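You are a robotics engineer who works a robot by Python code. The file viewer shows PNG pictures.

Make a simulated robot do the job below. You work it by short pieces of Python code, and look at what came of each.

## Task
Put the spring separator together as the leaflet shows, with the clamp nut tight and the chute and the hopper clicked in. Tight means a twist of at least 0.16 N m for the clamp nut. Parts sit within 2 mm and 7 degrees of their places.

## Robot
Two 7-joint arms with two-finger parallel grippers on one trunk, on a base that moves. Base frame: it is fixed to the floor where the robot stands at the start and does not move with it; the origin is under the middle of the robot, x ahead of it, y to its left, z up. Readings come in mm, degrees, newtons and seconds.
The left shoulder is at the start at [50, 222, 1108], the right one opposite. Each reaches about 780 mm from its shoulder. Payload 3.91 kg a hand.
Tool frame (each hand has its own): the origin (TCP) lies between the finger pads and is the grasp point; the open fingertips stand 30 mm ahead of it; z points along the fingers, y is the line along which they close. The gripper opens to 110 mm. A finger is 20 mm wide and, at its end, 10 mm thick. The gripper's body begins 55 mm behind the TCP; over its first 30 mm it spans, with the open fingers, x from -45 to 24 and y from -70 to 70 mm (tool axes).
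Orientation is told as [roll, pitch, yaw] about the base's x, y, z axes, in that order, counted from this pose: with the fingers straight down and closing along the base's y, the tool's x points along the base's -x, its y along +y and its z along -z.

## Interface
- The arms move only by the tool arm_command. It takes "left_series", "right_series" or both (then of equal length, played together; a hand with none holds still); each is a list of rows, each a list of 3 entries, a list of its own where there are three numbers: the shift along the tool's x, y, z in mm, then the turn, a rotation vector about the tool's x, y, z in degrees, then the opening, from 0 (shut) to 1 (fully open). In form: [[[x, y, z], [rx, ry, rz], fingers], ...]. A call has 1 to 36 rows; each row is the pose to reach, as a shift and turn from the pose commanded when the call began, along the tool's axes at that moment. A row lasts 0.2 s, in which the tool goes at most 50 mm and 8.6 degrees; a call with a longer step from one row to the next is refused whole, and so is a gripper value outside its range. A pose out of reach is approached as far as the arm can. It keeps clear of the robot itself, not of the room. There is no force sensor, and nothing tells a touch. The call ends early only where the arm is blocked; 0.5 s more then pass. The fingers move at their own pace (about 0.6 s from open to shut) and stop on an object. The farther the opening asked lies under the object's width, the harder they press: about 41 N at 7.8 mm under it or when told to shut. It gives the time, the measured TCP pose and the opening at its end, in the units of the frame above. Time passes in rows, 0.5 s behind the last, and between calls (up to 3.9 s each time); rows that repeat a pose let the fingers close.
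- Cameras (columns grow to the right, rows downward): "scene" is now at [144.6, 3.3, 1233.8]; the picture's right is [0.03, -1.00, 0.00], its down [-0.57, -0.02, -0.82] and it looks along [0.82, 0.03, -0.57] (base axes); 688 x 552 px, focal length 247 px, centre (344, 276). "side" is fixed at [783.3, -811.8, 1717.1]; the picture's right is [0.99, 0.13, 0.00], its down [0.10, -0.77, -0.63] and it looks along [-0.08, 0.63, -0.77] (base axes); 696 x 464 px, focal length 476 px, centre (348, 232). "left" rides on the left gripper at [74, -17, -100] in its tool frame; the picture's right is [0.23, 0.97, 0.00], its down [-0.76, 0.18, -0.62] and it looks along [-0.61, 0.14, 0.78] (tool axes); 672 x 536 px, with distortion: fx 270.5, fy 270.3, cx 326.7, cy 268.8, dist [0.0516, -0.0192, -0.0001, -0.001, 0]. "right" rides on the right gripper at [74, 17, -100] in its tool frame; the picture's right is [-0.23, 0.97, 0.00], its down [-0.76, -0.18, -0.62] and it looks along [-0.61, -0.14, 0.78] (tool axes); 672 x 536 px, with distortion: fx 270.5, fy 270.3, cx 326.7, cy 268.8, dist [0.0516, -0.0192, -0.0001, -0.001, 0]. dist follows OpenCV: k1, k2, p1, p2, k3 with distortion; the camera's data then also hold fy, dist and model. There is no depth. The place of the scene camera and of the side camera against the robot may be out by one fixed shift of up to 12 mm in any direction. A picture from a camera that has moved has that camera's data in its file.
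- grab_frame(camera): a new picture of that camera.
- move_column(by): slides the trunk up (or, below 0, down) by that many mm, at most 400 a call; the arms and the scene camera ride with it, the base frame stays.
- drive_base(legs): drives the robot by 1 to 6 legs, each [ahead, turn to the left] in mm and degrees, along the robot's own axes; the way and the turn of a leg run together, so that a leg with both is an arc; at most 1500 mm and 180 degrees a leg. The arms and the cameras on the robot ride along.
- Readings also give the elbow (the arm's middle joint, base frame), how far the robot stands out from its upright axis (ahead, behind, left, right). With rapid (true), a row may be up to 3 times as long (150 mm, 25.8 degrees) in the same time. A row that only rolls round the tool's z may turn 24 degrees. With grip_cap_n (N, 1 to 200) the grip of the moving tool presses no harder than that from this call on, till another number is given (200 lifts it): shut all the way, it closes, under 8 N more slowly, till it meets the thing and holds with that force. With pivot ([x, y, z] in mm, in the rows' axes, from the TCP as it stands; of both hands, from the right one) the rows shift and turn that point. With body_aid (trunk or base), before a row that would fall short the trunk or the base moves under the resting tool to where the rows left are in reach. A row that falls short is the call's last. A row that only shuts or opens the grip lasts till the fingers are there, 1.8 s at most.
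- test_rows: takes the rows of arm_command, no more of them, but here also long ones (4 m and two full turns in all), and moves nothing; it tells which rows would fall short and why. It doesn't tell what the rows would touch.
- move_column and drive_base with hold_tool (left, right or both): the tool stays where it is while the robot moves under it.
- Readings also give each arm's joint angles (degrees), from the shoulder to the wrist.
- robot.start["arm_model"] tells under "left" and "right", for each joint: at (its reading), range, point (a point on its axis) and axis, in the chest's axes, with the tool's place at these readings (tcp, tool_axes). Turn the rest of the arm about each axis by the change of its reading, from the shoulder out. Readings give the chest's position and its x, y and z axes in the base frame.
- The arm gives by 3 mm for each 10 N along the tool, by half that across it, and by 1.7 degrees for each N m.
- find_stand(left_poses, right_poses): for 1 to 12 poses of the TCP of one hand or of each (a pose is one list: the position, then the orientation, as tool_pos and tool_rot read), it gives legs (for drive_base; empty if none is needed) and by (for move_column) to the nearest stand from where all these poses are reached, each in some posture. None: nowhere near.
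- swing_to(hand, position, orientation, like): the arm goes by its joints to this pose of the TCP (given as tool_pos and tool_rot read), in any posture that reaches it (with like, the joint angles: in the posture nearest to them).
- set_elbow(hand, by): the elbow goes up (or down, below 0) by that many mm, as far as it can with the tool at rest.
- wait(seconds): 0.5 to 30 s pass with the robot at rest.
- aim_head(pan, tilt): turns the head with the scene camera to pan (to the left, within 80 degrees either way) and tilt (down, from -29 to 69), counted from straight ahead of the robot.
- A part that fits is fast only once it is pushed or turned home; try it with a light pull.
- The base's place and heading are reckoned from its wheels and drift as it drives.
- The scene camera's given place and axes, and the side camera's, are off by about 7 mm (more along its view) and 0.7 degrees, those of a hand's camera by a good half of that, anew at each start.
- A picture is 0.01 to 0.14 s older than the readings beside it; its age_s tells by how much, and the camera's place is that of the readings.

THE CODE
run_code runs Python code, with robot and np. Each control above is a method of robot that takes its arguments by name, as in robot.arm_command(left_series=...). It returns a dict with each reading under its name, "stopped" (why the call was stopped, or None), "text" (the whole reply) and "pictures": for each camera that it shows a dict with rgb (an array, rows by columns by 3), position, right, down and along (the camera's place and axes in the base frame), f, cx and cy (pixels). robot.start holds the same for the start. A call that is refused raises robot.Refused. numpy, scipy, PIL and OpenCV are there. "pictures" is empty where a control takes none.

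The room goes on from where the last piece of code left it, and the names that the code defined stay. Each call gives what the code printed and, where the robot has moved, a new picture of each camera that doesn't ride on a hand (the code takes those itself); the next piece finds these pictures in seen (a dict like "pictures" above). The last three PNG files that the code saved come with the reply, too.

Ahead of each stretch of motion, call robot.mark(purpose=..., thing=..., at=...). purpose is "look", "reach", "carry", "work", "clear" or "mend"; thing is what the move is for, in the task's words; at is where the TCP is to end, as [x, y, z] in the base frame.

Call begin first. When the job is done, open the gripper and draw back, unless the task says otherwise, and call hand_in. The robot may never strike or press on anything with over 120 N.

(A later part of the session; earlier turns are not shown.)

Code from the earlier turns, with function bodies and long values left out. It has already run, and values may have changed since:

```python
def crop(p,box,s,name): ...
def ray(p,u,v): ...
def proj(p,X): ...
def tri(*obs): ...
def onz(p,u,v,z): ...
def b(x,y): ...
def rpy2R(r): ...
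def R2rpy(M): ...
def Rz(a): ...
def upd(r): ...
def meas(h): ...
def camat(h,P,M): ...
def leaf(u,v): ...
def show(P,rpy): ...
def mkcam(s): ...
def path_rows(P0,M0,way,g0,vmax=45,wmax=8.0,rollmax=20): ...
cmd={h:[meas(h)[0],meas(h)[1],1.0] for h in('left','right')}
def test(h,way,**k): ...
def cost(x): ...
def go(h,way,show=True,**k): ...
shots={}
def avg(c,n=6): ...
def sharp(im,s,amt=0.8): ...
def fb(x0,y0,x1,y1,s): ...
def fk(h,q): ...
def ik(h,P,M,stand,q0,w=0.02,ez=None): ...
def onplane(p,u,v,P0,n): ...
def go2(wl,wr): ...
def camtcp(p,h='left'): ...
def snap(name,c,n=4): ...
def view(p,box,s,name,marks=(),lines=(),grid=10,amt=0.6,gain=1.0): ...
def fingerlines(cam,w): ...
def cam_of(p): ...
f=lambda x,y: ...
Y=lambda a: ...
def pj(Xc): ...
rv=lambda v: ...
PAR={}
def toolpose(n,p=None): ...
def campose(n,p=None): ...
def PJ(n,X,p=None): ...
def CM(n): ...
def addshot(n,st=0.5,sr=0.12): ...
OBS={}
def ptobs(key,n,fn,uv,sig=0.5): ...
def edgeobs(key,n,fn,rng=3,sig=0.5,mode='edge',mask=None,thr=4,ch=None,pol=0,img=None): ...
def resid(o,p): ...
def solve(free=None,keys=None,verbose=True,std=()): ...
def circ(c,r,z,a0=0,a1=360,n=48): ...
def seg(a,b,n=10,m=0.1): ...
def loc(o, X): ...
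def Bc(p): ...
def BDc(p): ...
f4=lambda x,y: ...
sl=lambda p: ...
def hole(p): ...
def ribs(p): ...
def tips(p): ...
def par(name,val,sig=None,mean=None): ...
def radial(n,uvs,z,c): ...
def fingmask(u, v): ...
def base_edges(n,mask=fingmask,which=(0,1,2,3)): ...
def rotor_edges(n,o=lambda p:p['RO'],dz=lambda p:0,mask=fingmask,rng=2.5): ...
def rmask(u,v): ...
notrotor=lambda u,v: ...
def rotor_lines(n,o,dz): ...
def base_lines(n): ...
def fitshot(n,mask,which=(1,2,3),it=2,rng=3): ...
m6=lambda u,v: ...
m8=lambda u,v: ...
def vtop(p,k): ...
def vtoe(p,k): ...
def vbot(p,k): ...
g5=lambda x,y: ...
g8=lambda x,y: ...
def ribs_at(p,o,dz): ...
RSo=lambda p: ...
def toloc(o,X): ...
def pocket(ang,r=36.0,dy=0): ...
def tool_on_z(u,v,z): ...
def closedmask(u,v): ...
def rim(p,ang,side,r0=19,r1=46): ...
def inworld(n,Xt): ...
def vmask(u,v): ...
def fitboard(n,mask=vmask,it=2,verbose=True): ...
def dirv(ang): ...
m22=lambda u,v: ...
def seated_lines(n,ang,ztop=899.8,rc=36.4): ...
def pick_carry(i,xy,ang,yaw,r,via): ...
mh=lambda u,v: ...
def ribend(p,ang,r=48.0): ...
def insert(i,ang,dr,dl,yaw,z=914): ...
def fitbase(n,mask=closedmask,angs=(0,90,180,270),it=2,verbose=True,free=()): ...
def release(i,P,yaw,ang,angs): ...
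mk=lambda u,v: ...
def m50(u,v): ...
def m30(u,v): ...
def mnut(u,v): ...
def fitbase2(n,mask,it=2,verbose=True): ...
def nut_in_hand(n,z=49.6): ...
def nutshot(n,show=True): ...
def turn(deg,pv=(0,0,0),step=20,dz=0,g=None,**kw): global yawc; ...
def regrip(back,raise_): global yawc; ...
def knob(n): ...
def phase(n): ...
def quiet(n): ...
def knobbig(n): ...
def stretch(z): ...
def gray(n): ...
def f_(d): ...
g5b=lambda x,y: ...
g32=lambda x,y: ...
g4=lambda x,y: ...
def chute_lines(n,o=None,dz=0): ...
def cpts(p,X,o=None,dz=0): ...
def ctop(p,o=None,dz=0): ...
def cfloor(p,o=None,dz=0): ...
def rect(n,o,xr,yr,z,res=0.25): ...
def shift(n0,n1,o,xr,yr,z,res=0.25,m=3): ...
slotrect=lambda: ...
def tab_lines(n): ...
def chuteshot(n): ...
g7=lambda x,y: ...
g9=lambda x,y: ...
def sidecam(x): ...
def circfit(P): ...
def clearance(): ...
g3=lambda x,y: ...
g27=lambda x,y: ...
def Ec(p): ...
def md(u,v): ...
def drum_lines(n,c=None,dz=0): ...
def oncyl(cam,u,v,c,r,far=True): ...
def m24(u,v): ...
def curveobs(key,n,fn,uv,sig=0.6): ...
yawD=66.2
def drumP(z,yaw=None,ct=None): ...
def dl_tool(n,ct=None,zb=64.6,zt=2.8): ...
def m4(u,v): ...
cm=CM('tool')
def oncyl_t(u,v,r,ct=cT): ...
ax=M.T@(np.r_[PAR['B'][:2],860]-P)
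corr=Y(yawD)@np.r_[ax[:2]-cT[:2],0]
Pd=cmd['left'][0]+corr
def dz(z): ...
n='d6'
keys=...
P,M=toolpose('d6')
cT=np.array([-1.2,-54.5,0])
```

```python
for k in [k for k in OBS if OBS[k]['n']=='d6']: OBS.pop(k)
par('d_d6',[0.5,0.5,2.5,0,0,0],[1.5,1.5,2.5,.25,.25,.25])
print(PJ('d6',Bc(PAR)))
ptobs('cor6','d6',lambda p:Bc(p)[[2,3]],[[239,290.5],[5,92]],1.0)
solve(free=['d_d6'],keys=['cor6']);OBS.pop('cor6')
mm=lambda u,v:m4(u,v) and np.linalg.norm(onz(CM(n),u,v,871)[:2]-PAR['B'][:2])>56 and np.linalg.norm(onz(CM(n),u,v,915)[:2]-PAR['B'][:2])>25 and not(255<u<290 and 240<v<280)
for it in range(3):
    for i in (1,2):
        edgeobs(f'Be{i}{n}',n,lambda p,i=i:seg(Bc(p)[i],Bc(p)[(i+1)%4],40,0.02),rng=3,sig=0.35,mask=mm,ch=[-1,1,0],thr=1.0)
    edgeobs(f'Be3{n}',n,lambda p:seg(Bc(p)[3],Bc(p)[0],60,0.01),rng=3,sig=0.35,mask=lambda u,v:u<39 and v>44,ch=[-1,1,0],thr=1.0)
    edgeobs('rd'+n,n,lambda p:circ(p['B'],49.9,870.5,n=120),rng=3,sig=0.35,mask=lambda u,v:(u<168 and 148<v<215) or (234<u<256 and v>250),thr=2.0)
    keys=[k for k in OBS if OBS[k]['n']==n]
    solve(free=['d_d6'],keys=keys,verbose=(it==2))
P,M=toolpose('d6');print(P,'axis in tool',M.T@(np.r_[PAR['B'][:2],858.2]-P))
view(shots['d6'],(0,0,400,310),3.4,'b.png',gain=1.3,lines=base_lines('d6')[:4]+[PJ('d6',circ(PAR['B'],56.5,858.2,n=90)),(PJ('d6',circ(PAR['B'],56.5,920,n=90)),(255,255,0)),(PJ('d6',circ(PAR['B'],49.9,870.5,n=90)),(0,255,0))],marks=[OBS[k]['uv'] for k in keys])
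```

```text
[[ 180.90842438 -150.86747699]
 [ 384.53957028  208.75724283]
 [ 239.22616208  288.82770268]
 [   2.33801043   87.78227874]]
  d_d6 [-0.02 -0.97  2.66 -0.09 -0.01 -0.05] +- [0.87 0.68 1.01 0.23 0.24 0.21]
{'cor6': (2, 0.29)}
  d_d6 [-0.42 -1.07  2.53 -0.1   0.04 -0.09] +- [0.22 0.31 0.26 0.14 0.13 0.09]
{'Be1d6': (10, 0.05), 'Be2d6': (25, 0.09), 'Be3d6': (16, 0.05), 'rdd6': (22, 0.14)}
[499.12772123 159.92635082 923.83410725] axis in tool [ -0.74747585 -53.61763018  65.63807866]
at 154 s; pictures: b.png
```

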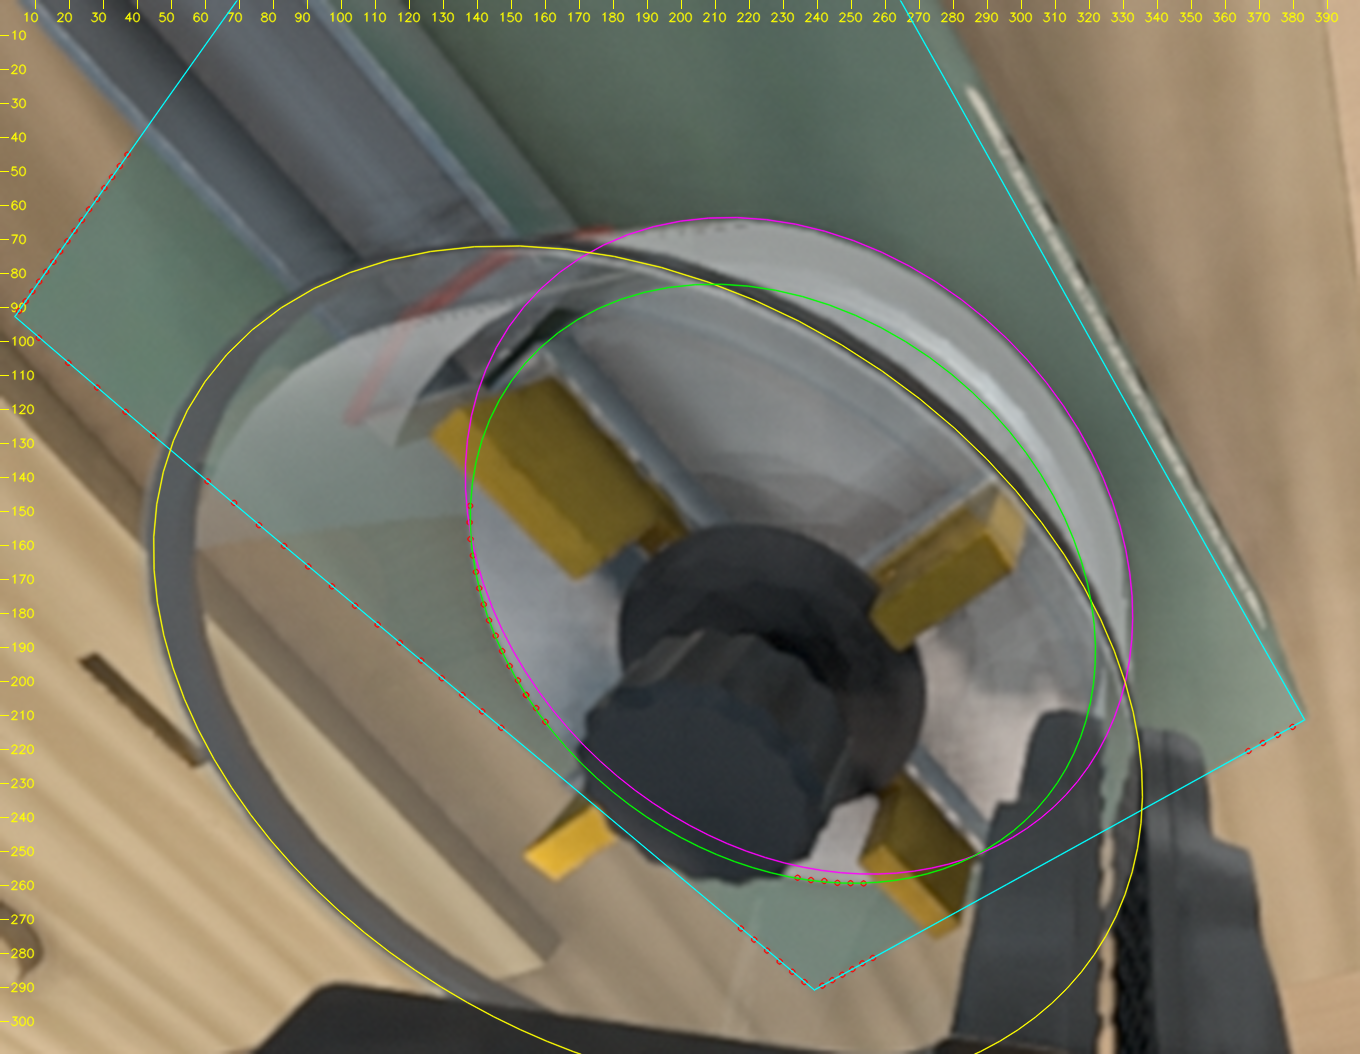

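```python
Pr=cmd['left'][0]+Y(yawD)@np.array([0.4,0.8,0]);Pr[2]=922.8
robot.mark(purpose='clear',thing='drum',at=[float(Pr[0]),float(Pr[1]),972.])
go('left',[(Pr,Y(yawD),0),(Pr,Y(yawD),17/110),(np.r_[Pr[:2],950],Y(yawD),17/110,16),(np.r_[Pr[:2],972],Y(yawD),24/110,25)])
snap('d7','left');addshot('d7');fitbase2('d7',m24)
view(shots['d7'],(50,0,400,290),3.8,'b.png',gain=1.3,lines=base_lines('d7')[:4]+[PJ('d7',circ(PAR['B'],56.5,858.2,n=90)),(PJ('d7',circ(PAR['B'],56.5,920.5,n=90)),(255,255,0)),(PJ('d7',circ(PAR['B'],52.5,920.5,n=90)),(255,255,0))])
view(shots['d7'],(50,0,400,290),3.8,'a.png',gain=1.3)
```

```text
left t 156.0 pos [498.2 160.  972.5] err [-0.5 -1.   0.5] rot [-0.1, 0.0, 66.2] rerr [-0.04 -0.09 -0.  ] w 24.2 q [81.2, 135.5, -76.2, 124.6, 99.6, -92.5, 61.4] elbow [210.3, 115.2, 1147.5]
d7 [-0.02 -0.88  0.9  -0.16 -0.06 -0.15] {'Be1': (12, 0.19), 'Be2': (12, 0.1), 'Be3': (7, 0.08)}
at 156 s; pictures: scene, side, b.png, a.png
```

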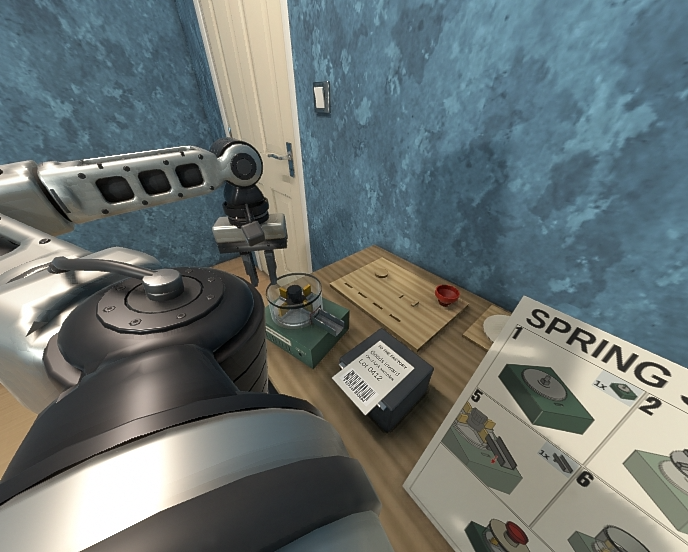

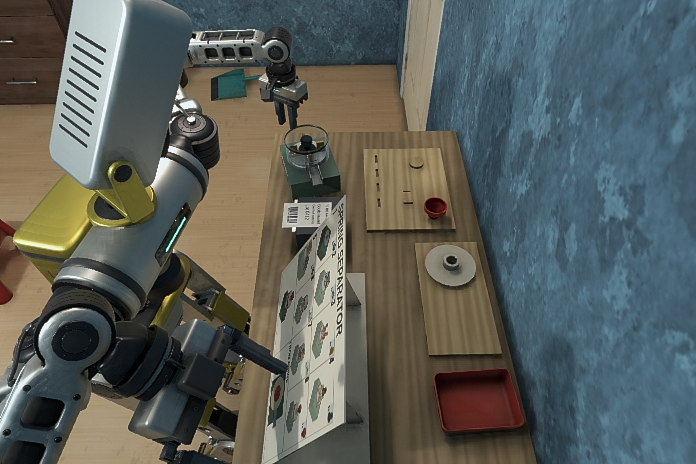

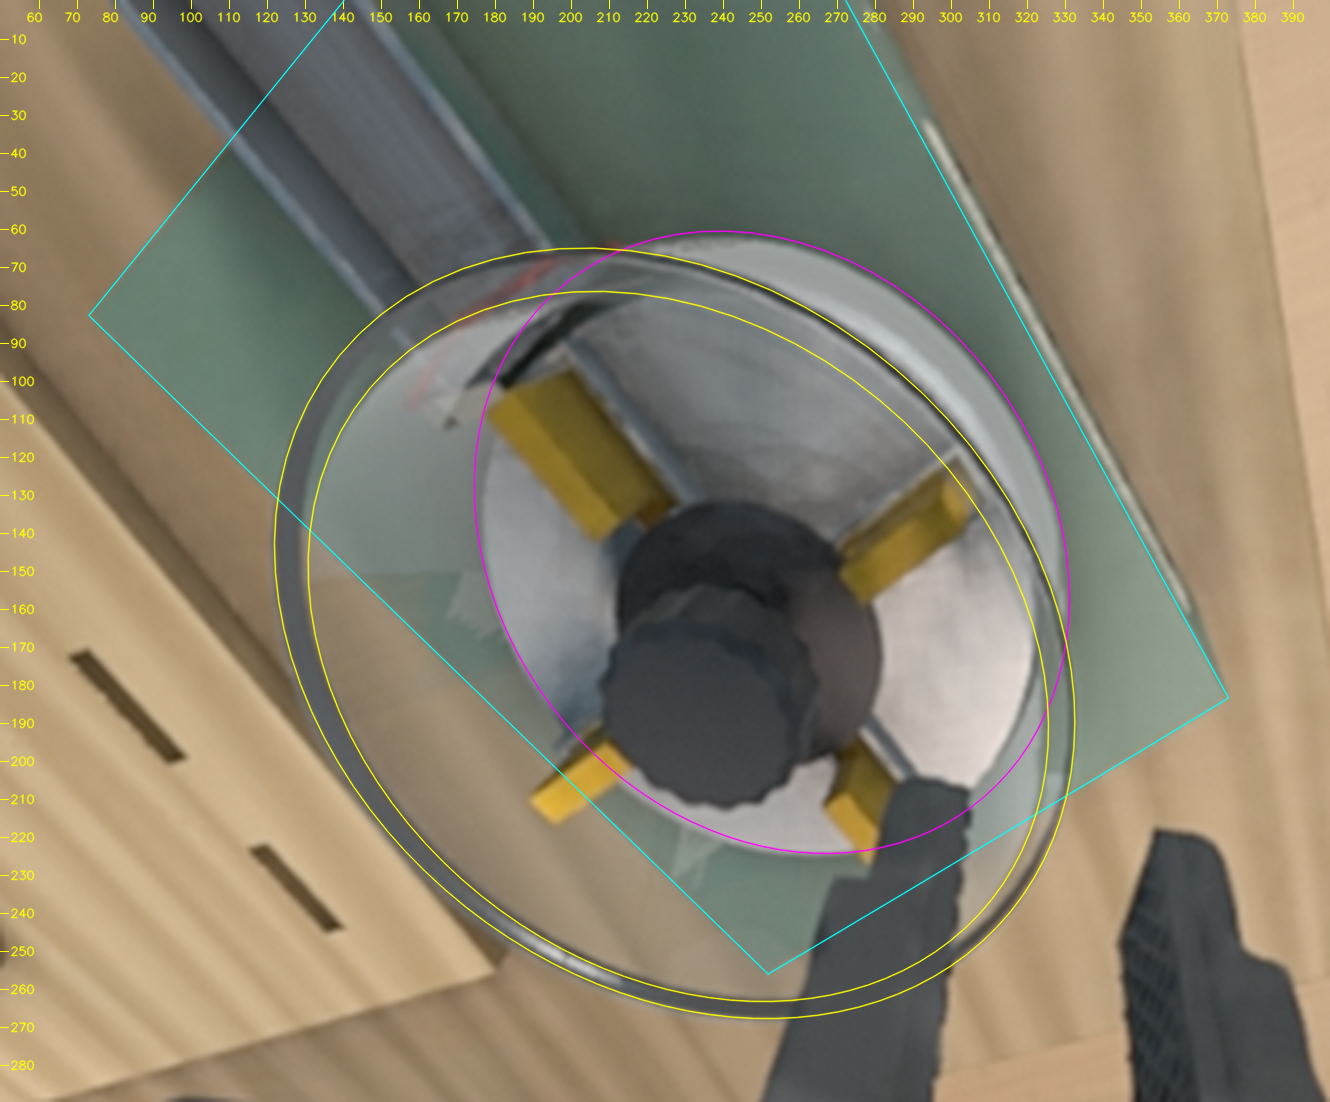

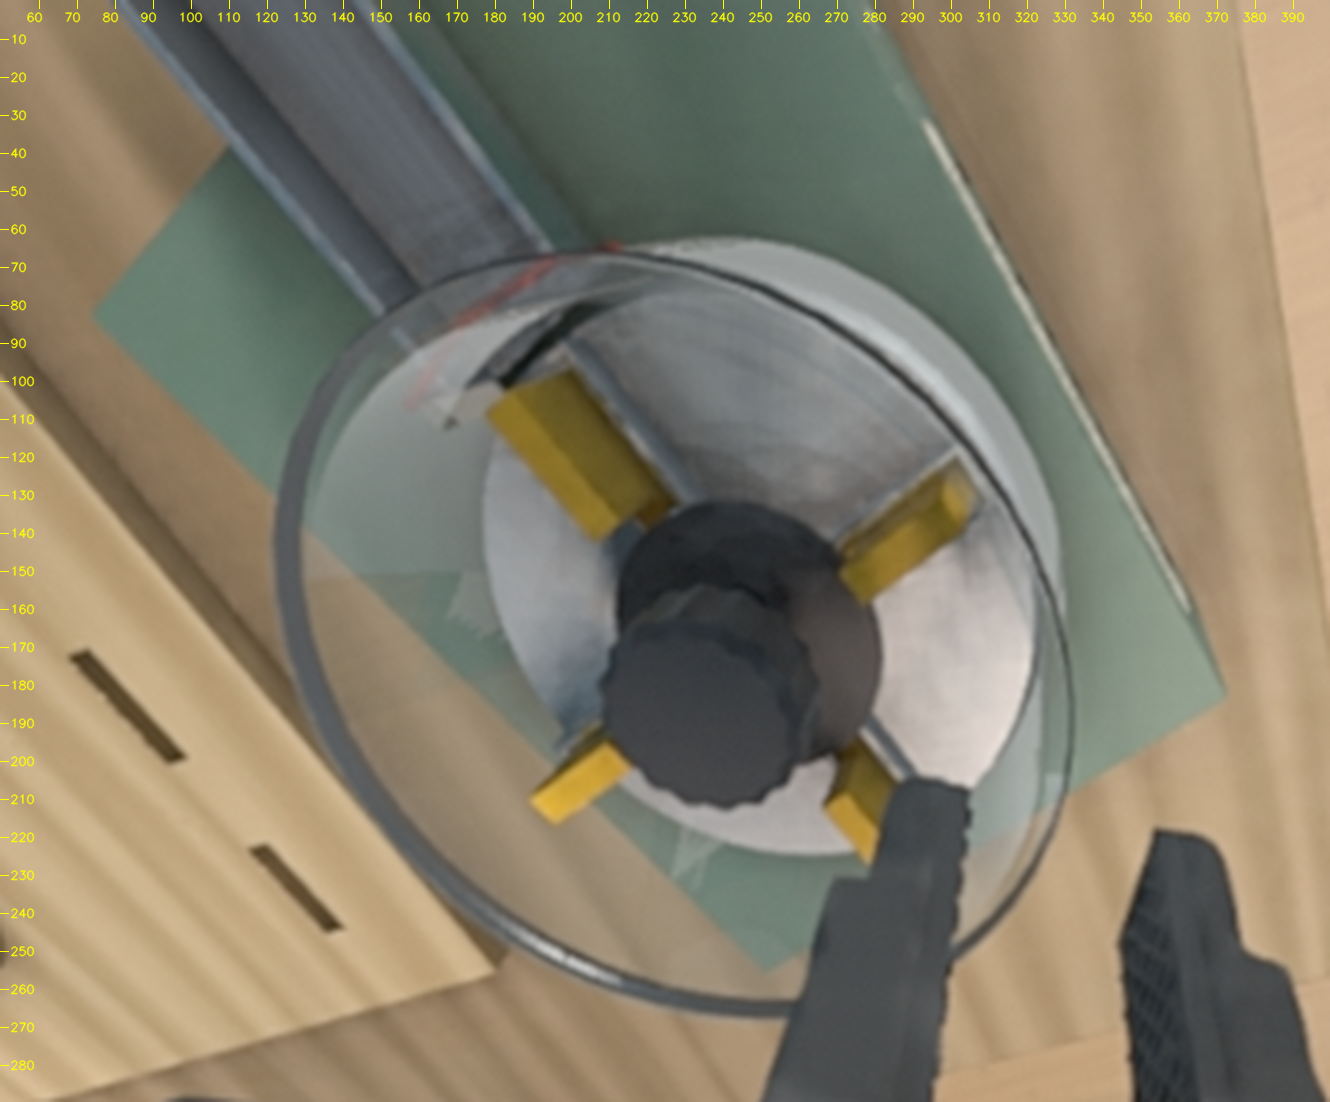

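```python
n='d7'
par('DS',PAR['B'][:2].copy());par('DSb',[56.5,920.,917.],[0.4,3,3])
cm7=CM(n)
for it in range(3):
    # dark painted band on the outer wall: its two borders, centre line
    edgeobs('dsb',n,lambda p:circ(p['DS'],p['DSb'][0],p['DSb'][2],n=120),rng=2.5,sig=0.35,mode='dark',mask=lambda u,v:m24(u,v) and (u>215 and v<235),thr=3)
    edgeobs('dso',n,lambda p:circ(p['DS'],p['DSb'][0],p['DSb'][1],n=120),rng=2,sig=0.35,mask=lambda u,v:m24(u,v) and (u<255 and v>135),thr=3)
    solve(free=['DS','DSb'],keys=['dsb','dso'],verbose=(it==2))
print(PAR['DS']-PAR['B'][:2])
lf=shots['leaf'];print(lf.keys(),lf['rgb'].shape)
view(lf,(0,0,688,552),2,'a.png',grid=50)
```

```text
DS [549.06 139.13] +- [0.42 0.35]
  DSb [ 56.52 919.93 917.59] +- [0.36 0.97 1.23]
{'dsb': (40, 0.17), 'dso': (35, 1.12)}
[0.64951007 0.34301078]
dict_keys(['position', 'right', 'down', 'along', 'f', 'cx', 'cy', 'fy', 'dist', 'model', 'age_s', 'rgb', 'tcp', 'cmd', 'w', 'hand']) (536, 672, 3)
at 156 s; pictures: a.png
```

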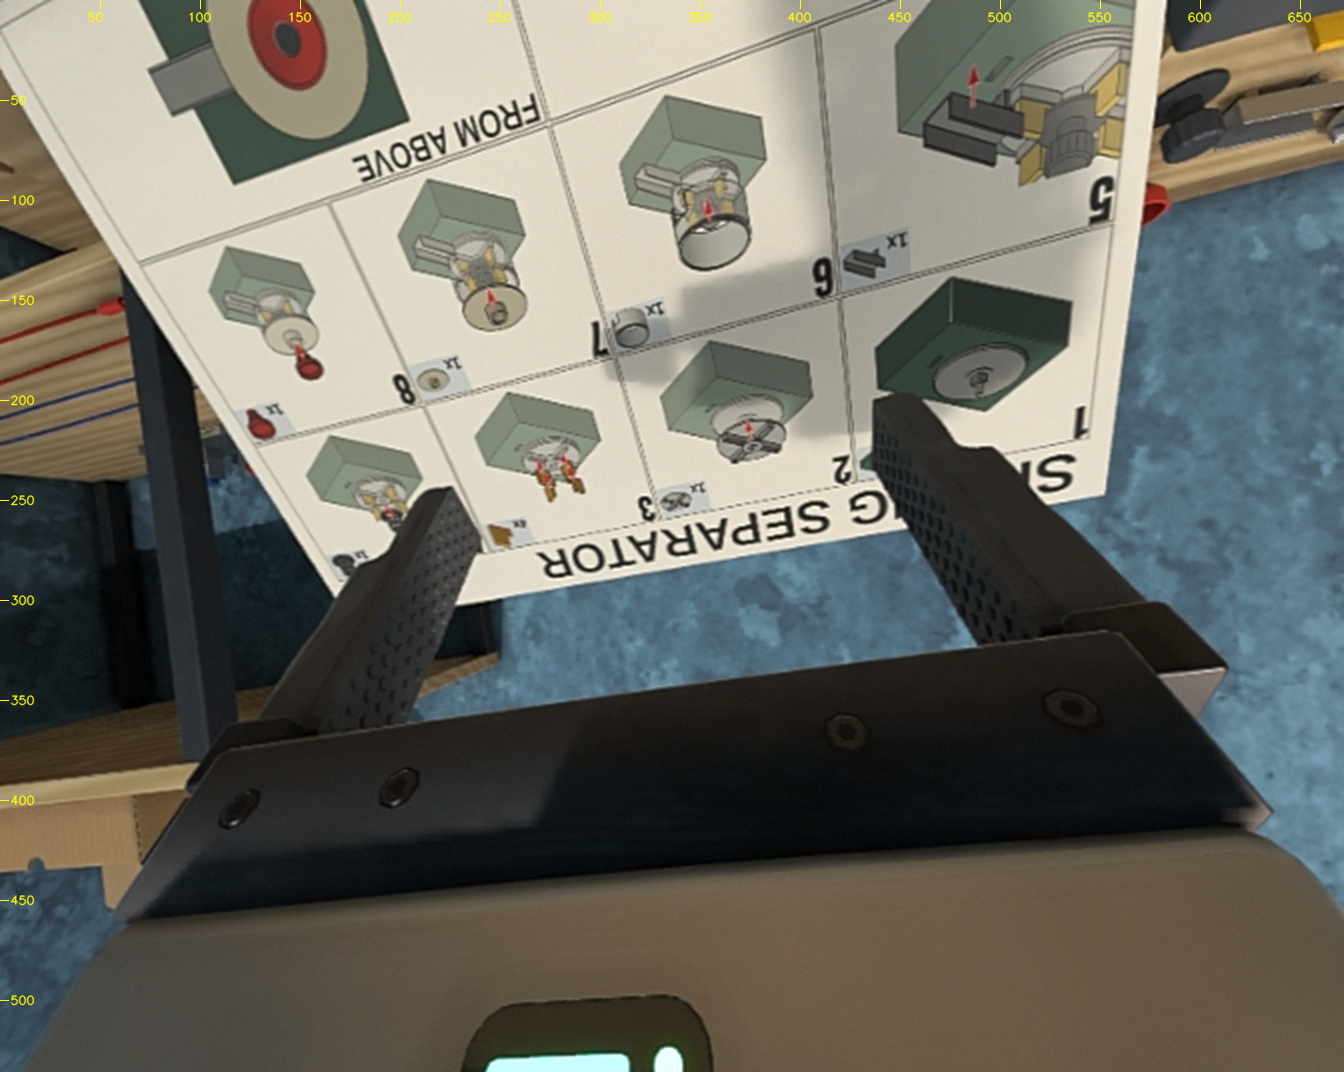

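```python
yawL=45.
Pl=np.r_[PAR['LD'],850.]
gl=58/110
way=[((560,148,985),Y(63),30/110),((720,70,978),Y(55),45/110),((890,-108,918),Y(46),gl),(Pl+[0,0,28],Y(yawL),gl,30),(Pl,Y(yawL),gl,14)]
r=test('left',way)
robot.mark(purpose='reach',thing='lid',at=Pl.round(1).tolist())
if 'every row is in reach' in r['text']:
    go('left',way);print(clearance())
    snap('l1','left');addshot('l1')
    def lid_lines(n,c=None,dz=0):
        c=PAR['LD'] if c is None else c
        return [PJ(n,circ(c,PAR['LDd'][0],PAR['LDd'][1]+dz,n=90)),PJ(n,circ(c,PAR['LDc'][0],PAR['LDc'][2]+dz)),PJ(n,circ(c,PAR['LDc'][1],PAR['LDc'][2]+dz))]
    view(shots['l1'],(0,0,672,400),2,'a.png',lines=lid_lines('l1'))
```

```text
17 rows: every row is in reach
left t 159.8 pos [ 929.2 -144.1  848.9] err [-0.2 -0.8 -1.1] rot [0.0, 0.2, 45.4] rerr [-0.14  0.14  0.4 ] w 58.2 q [76.0, 27.0, -75.2, 50.7, 75.2, -88.5, 72.6] elbow [664.0, -28.9, 1053.0]
134.1
at 160 s; pictures: scene, side, a.png
```

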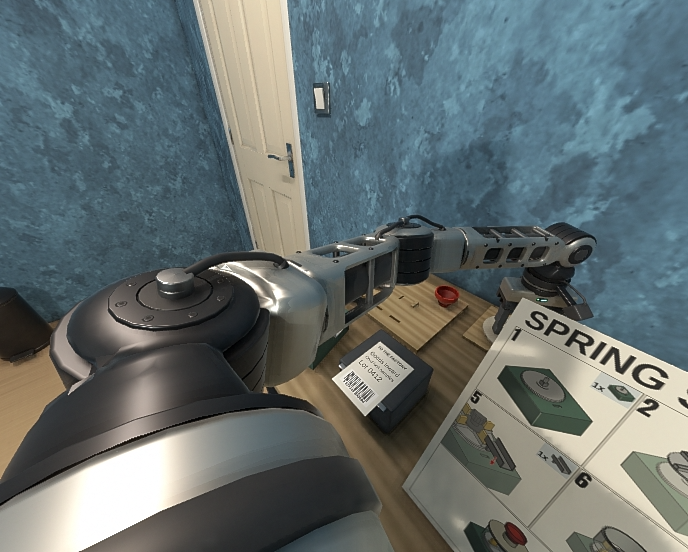

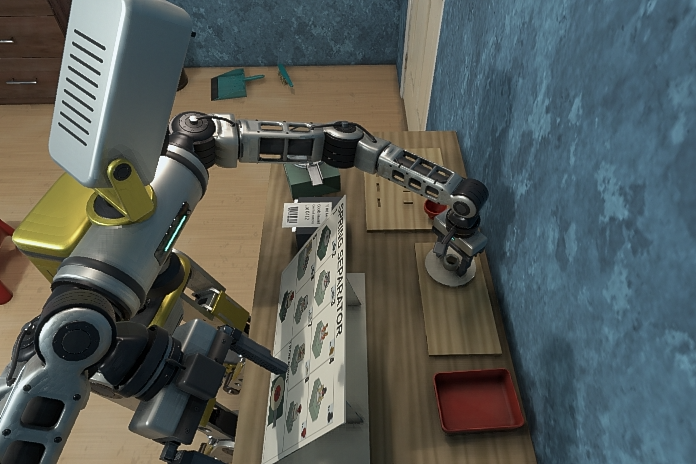

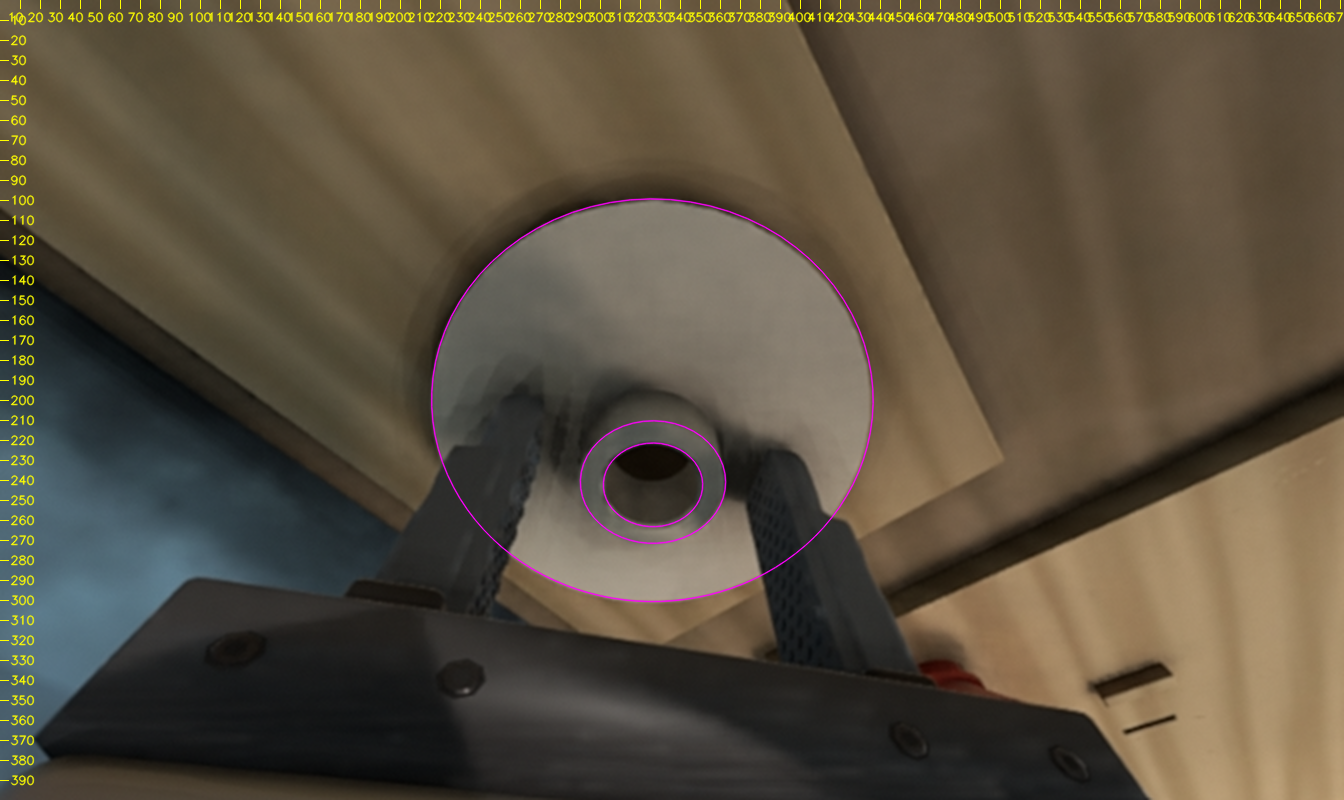

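```python
print(PAR['N'],PAR['Nf'],PAR['N2'],PAR['Nk'],PAR['Nt'])
def knob(n,z,r=16.): return PJ(n,circ(PAR['B'],r,z))
ims=[]
for n,box in [('d6',(160,175,260,270)),('d7',(195,140,280,225))]:
    view(shots[n],box,10,{'d6':'a.png','d7':'b.png'}[n],gain=1.8,lines=[(knob(n,915),(0,255,0)),(knob(n,918),(255,255,0)),(knob(n,921),(255,0,255))])
```

```text
[808.42926262  -5.04442021] [ 23.0817625  812.49754563] [764.73392223  -4.07221902] [ 14.5 845. ] [-0.76407091 -0.19958084]
at 160 s; pictures: a.png, b.png
```

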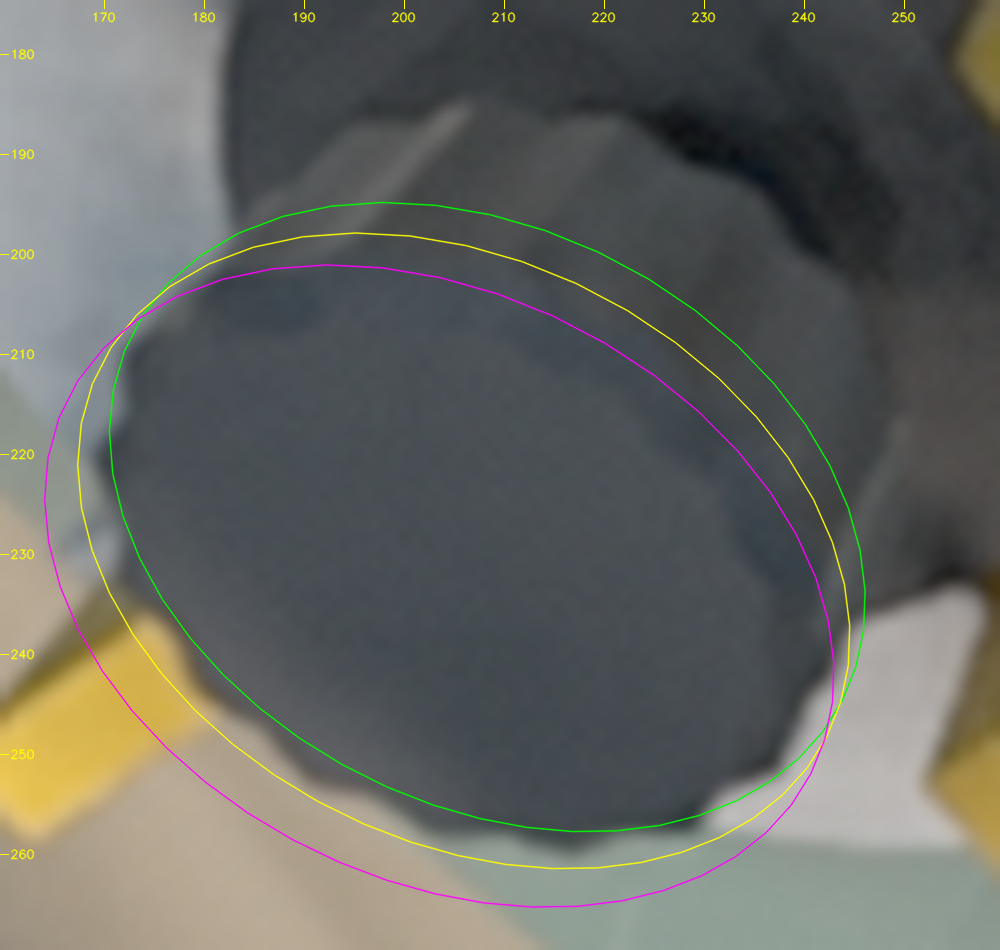

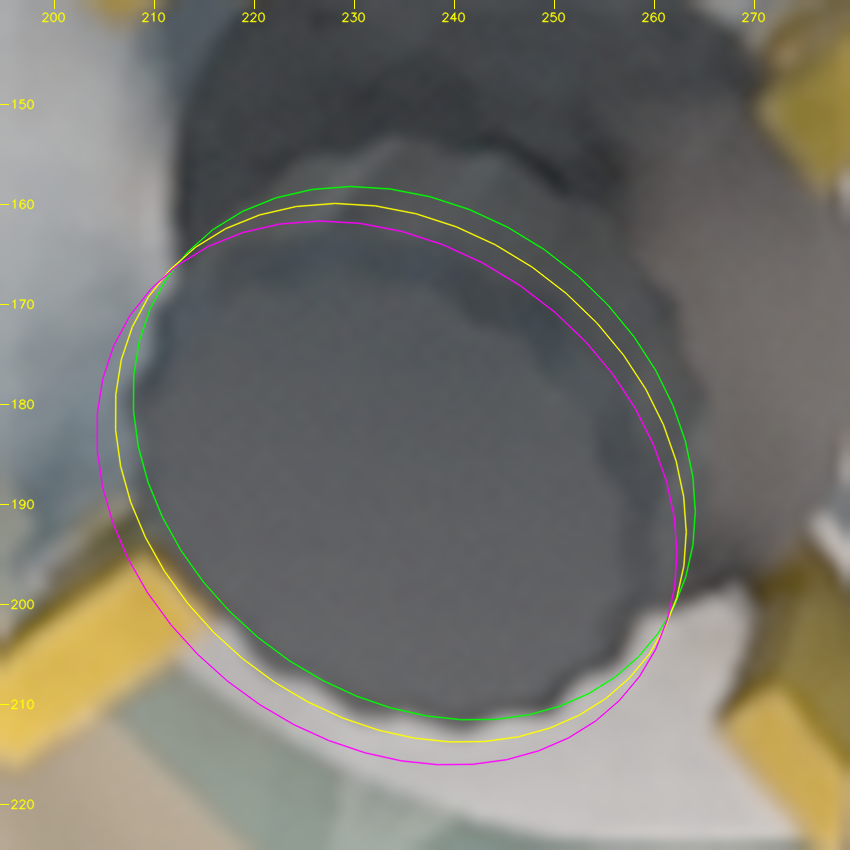

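```python
gg=25/110
go('left',[(Pl,Y(yawL),gg)])
snap('l2','left');addshot('l2')
def mlid(u,v): return v<288+(u-100)*0.148-4 and not(v>190 and 255-(v-190)*.55<u<296-(v-190)*.2) and not(v>215 and 352+(v-215)*.1<u<392+(v-215)*.55)
def fitlid(n,mask=mlid,verbose=True):
    for it in range(3):
        edgeobs('tl_d','tool',lambda p:circ(p['LT'],PAR['LDd'][0],p['LT'][2],n=72)+np.c_[np.zeros((72,2)),(circ([0,0],PAR['LDd'][0],0,n=72)[:,:2]@p['LTt'])],rng=3,sig=0.35,img=n,thr=3,mask=mask)
        edgeobs('tl_b','tool',lambda p:circ(p['LT'][:2]+p['LTt']*17.9,PAR['LDc'][1],p['LT'][2]-17.9,n=36),rng=3,sig=0.35,img=n,thr=3)
        solve(free=['LT','LTt'],keys=['tl_d','tl_b'],verbose=(verbose and it==2))
par('LT',[0,0,32.8]);par('LTt',[0,0.],[0.004,0.004])
fitlid('l2')
view(shots['l2'],(190,80,470,320),5,'a.png',marks=[OBS['tl_d']['uv'],OBS['tl_b']['uv']],gain=1.3)
```

```text
left t 160.4 pos [ 929.2 -143.8  848.9] err [-0.2 -0.5 -1.1] rot [0.0, 0.1, 45.4] rerr [-0.07  0.07  0.4 ] w 34.7 q [76.0, 27.0, -75.1, 50.8, 75.2, -88.5, 72.6] elbow [664.1, -29.7, 1052.8]
  LT [-0.32 -0.04 33.82] +- [0.09 0.09 0.2 ]
  LTt [0. 0.] +- [0. 0.]
{'tl_d': (54, 0.23), 'tl_b': (35, 0.99)}
at 160 s; pictures: scene, side, a.png
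```

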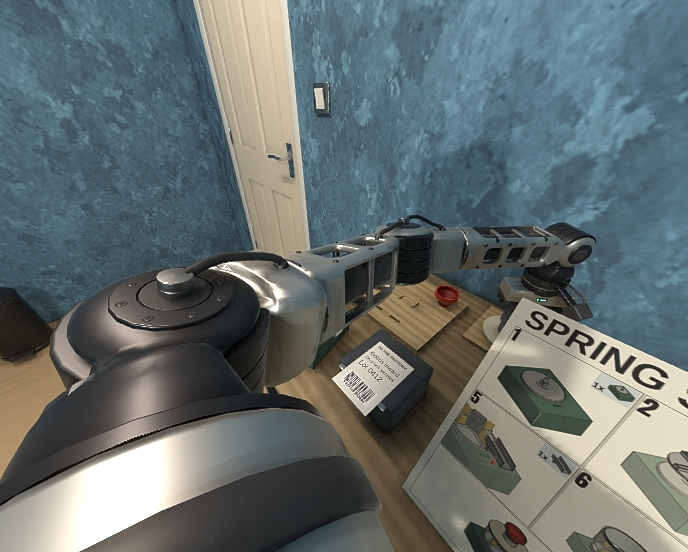

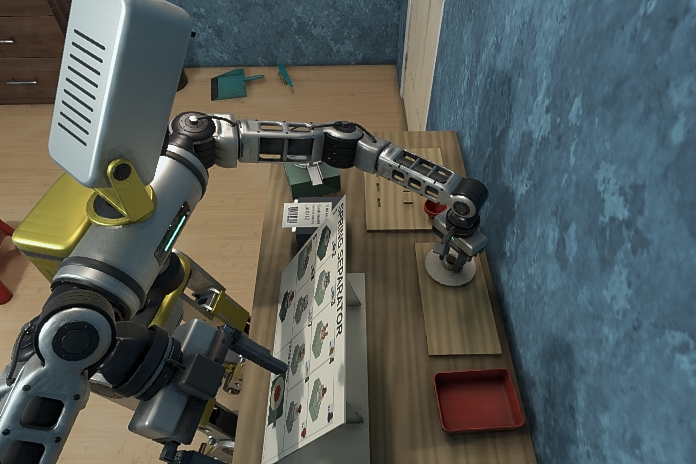

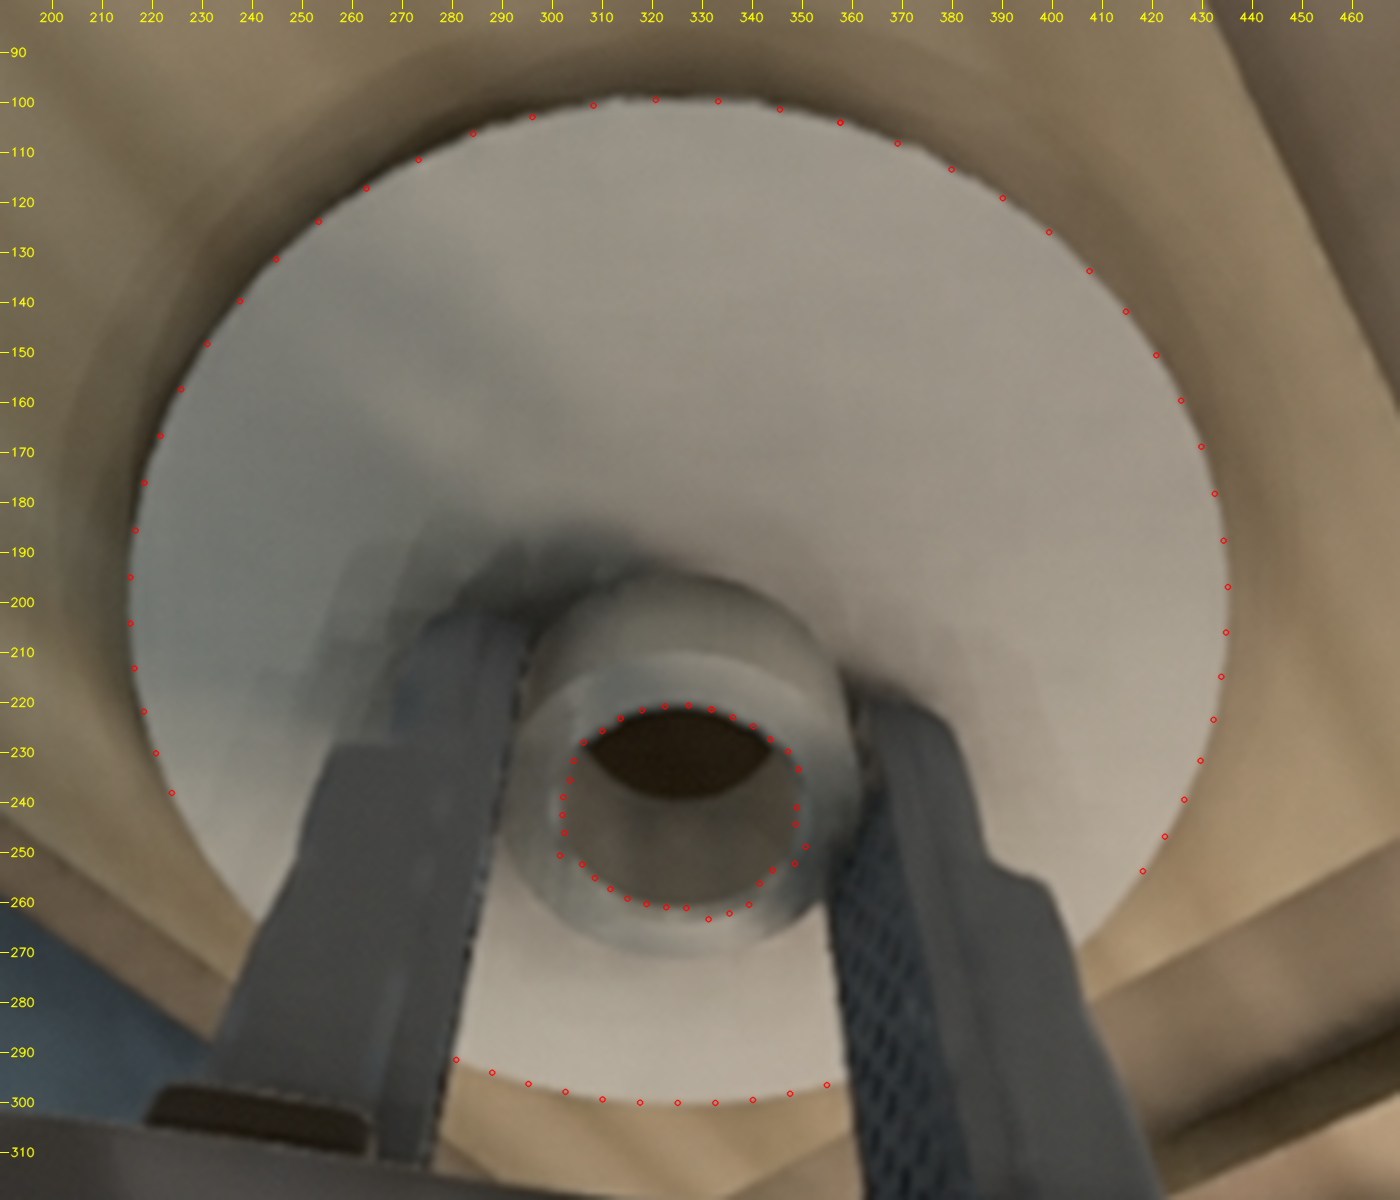

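```python
def lidP(z):
    P=np.r_[PAR['DS'],0]-Y(yawL)@np.r_[PAR['LT'][:2],0];P[2]=z;return P
way=[(Pl+[0,0,20],Y(yawL),gg,20),(Pl+[-20,18,70],Y(yawL),gg),((740,50,995),Y(yawL),gg),(lidP(1000)+[45,-12,0],Y(yawL),gg),(lidP(990),Y(yawL),gg,28),(lidP(970),Y(yawL),gg,12)]
r=test('left',way)
robot.mark(purpose='carry',thing='lid',at=lidP(957).round(1).tolist())
if 'every row is in reach' in r['text']:
    go('left',way)
    snap('l3','left');addshot('l3')
    fitlid('l3')
    ml3=lambda u,v: mlid(u,v) and ((u-325.5)/114)**2+((v-200)/104)**2>1
    fitbase2('l3',ml3)
    view(shots['l3'],(0,0,672,400),2,'a.png',lines=base_lines('l3')[:4]+[PJ('l3',circ(PAR['DS'],56.5,858.2,n=90)),(PJ('l3',circ(PAR['DS'],56.5,920.3,n=90)),(255,255,0))])
```

```text
17 rows: every row is in reach
left t 164.3 pos [548.7 138.6 971.3] err [-0.1 -0.3  1.3] rot [0.0, 0.2, 45.3] rerr [-0.14  0.14  0.3 ] w 34.7 q [81.3, 124.5, -75.1, 123.9, 98.5, -93.7, 50.6] elbow [261.0, 145.4, 1141.2]
  LT [-0.45 -0.1  33.63] +- [0.09 0.09 0.2 ]
  LTt [0. 0.] +- [0. 0.]
{'tl_d': (54, 0.36), 'tl_b': (35, 1.12)}
l3 [ 0.29 -0.82  0.05 -0.1  -0.02  0.04] {'Be0': (20, 0.14), 'Be2': (4, 0.06), 'Be3': (15, 0.14)}
at 164 s; pictures: scene, side, a.png
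```

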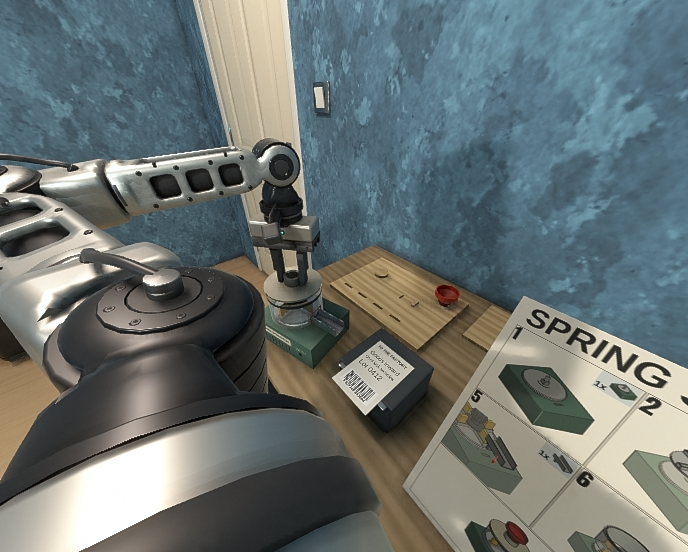

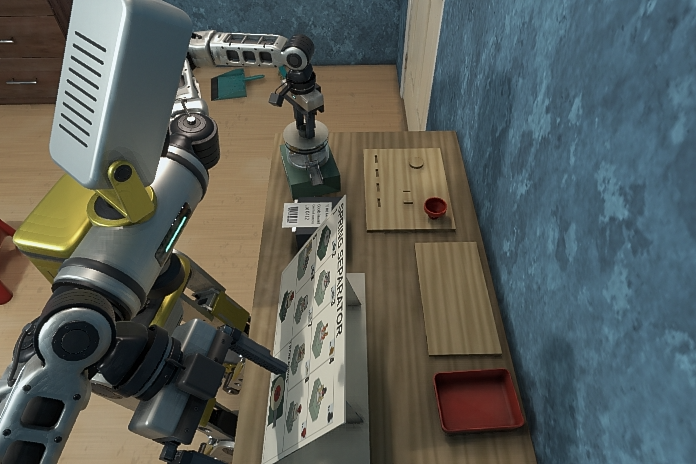

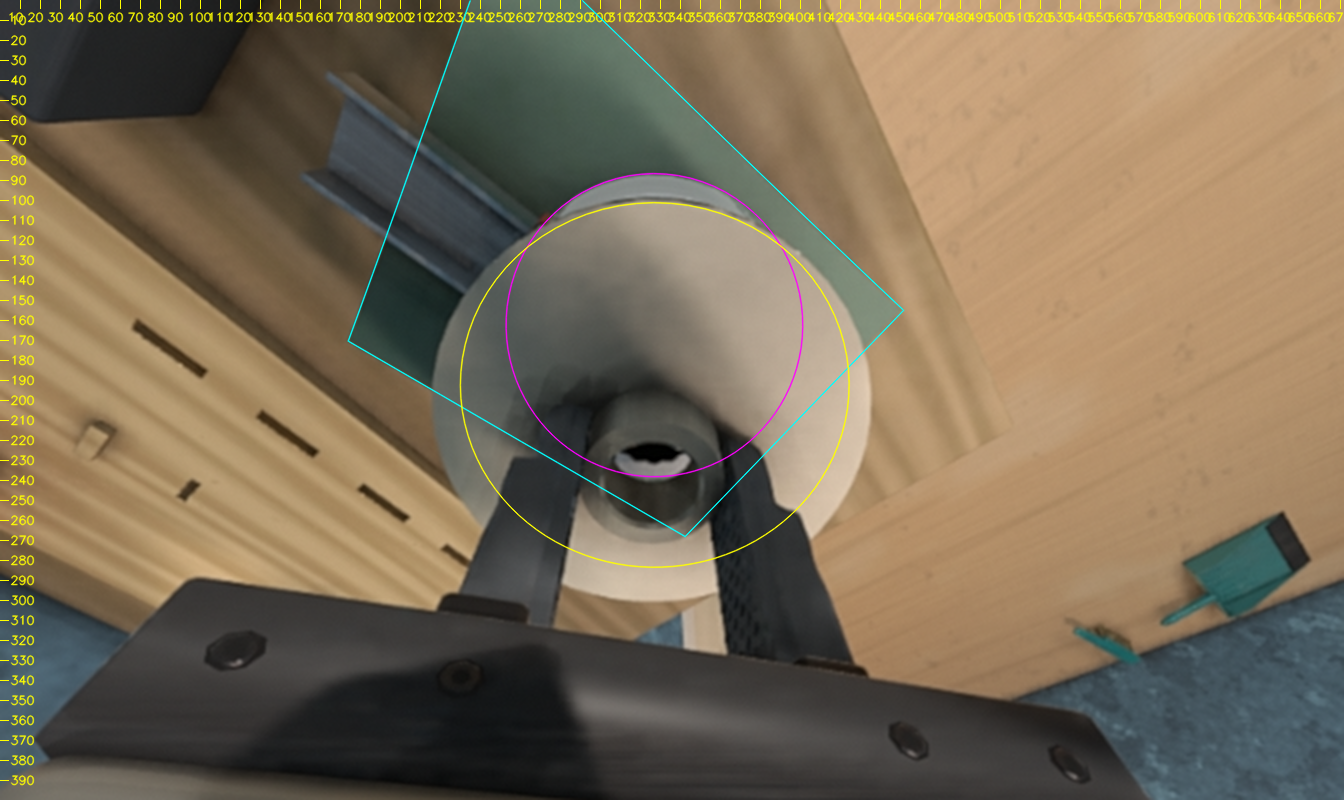

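```python
Lw=inworld('l3',PAR['LT'])[0];print('lid top centre',Lw)
tgt=0.7*PAR['DS']+0.3*PAR['B'][:2]
corr=np.r_[tgt-Lw[:2],0];print(corr)
assert np.linalg.norm(corr)<1.6
Pq=cmd['left'][0]+corr
def lz(z): return np.r_[Pq[:2],z]
go('left',[(lz(966),Y(yawL),gg,4),(lz(955.5),Y(yawL),gg,3.5)])
snap('l4','left');par('d_l4',[0.3,-0.8,1.0,0,0,0],[1,1,2.5,.2,.2,.2])
fitlid('l4');fitbase2('l4',ml3,it=3)
print('lid top centre',inworld('l4',PAR['LT'])[0],'tilt',PAR['LTt'])
view(shots['l4'],(130,30,490,320),3.6,'a.png',lines=base_lines('l4')[:4]+[PJ('l4',circ(PAR['DS'],56.5,858.2,n=90))])
```

```text
lid top centre [549.49578262 138.29682971 936.41655238]
[-0.62983956  0.7258219   0.        ]
left t 165.6 pos [549.7 139.7 959.1] err [1.5 0.  3.6] rot [0.0, 0.1, 45.4] rerr [-0.07  0.07  0.4 ] w 34.7 q [80.7, 124.7, -77.3, 124.1, 97.3, -91.3, 50.3] elbow [261.0, 146.3, 1140.0]
  LT [-0.5  -0.12 33.74] +- [0.1  0.09 0.2 ]
  LTt [ 0. -0.] +- [0. 0.]
{'tl_d': (54, 0.48), 'tl_b': (35, 1.02)}
l4 [ 1.17 -1.01  3.86  0.04  0.14  0.02] {'Be0': (20, 0.13), 'Be1': (3, 0.11), 'Be2': (5, 0.09), 'Be3': (14, 0.15)}
lid top centre [549.70383704 138.92909667 925.62440544] tilt [ 0.00151242 -0.00089031]
at 166 s; pictures: scene, side, a.png
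```

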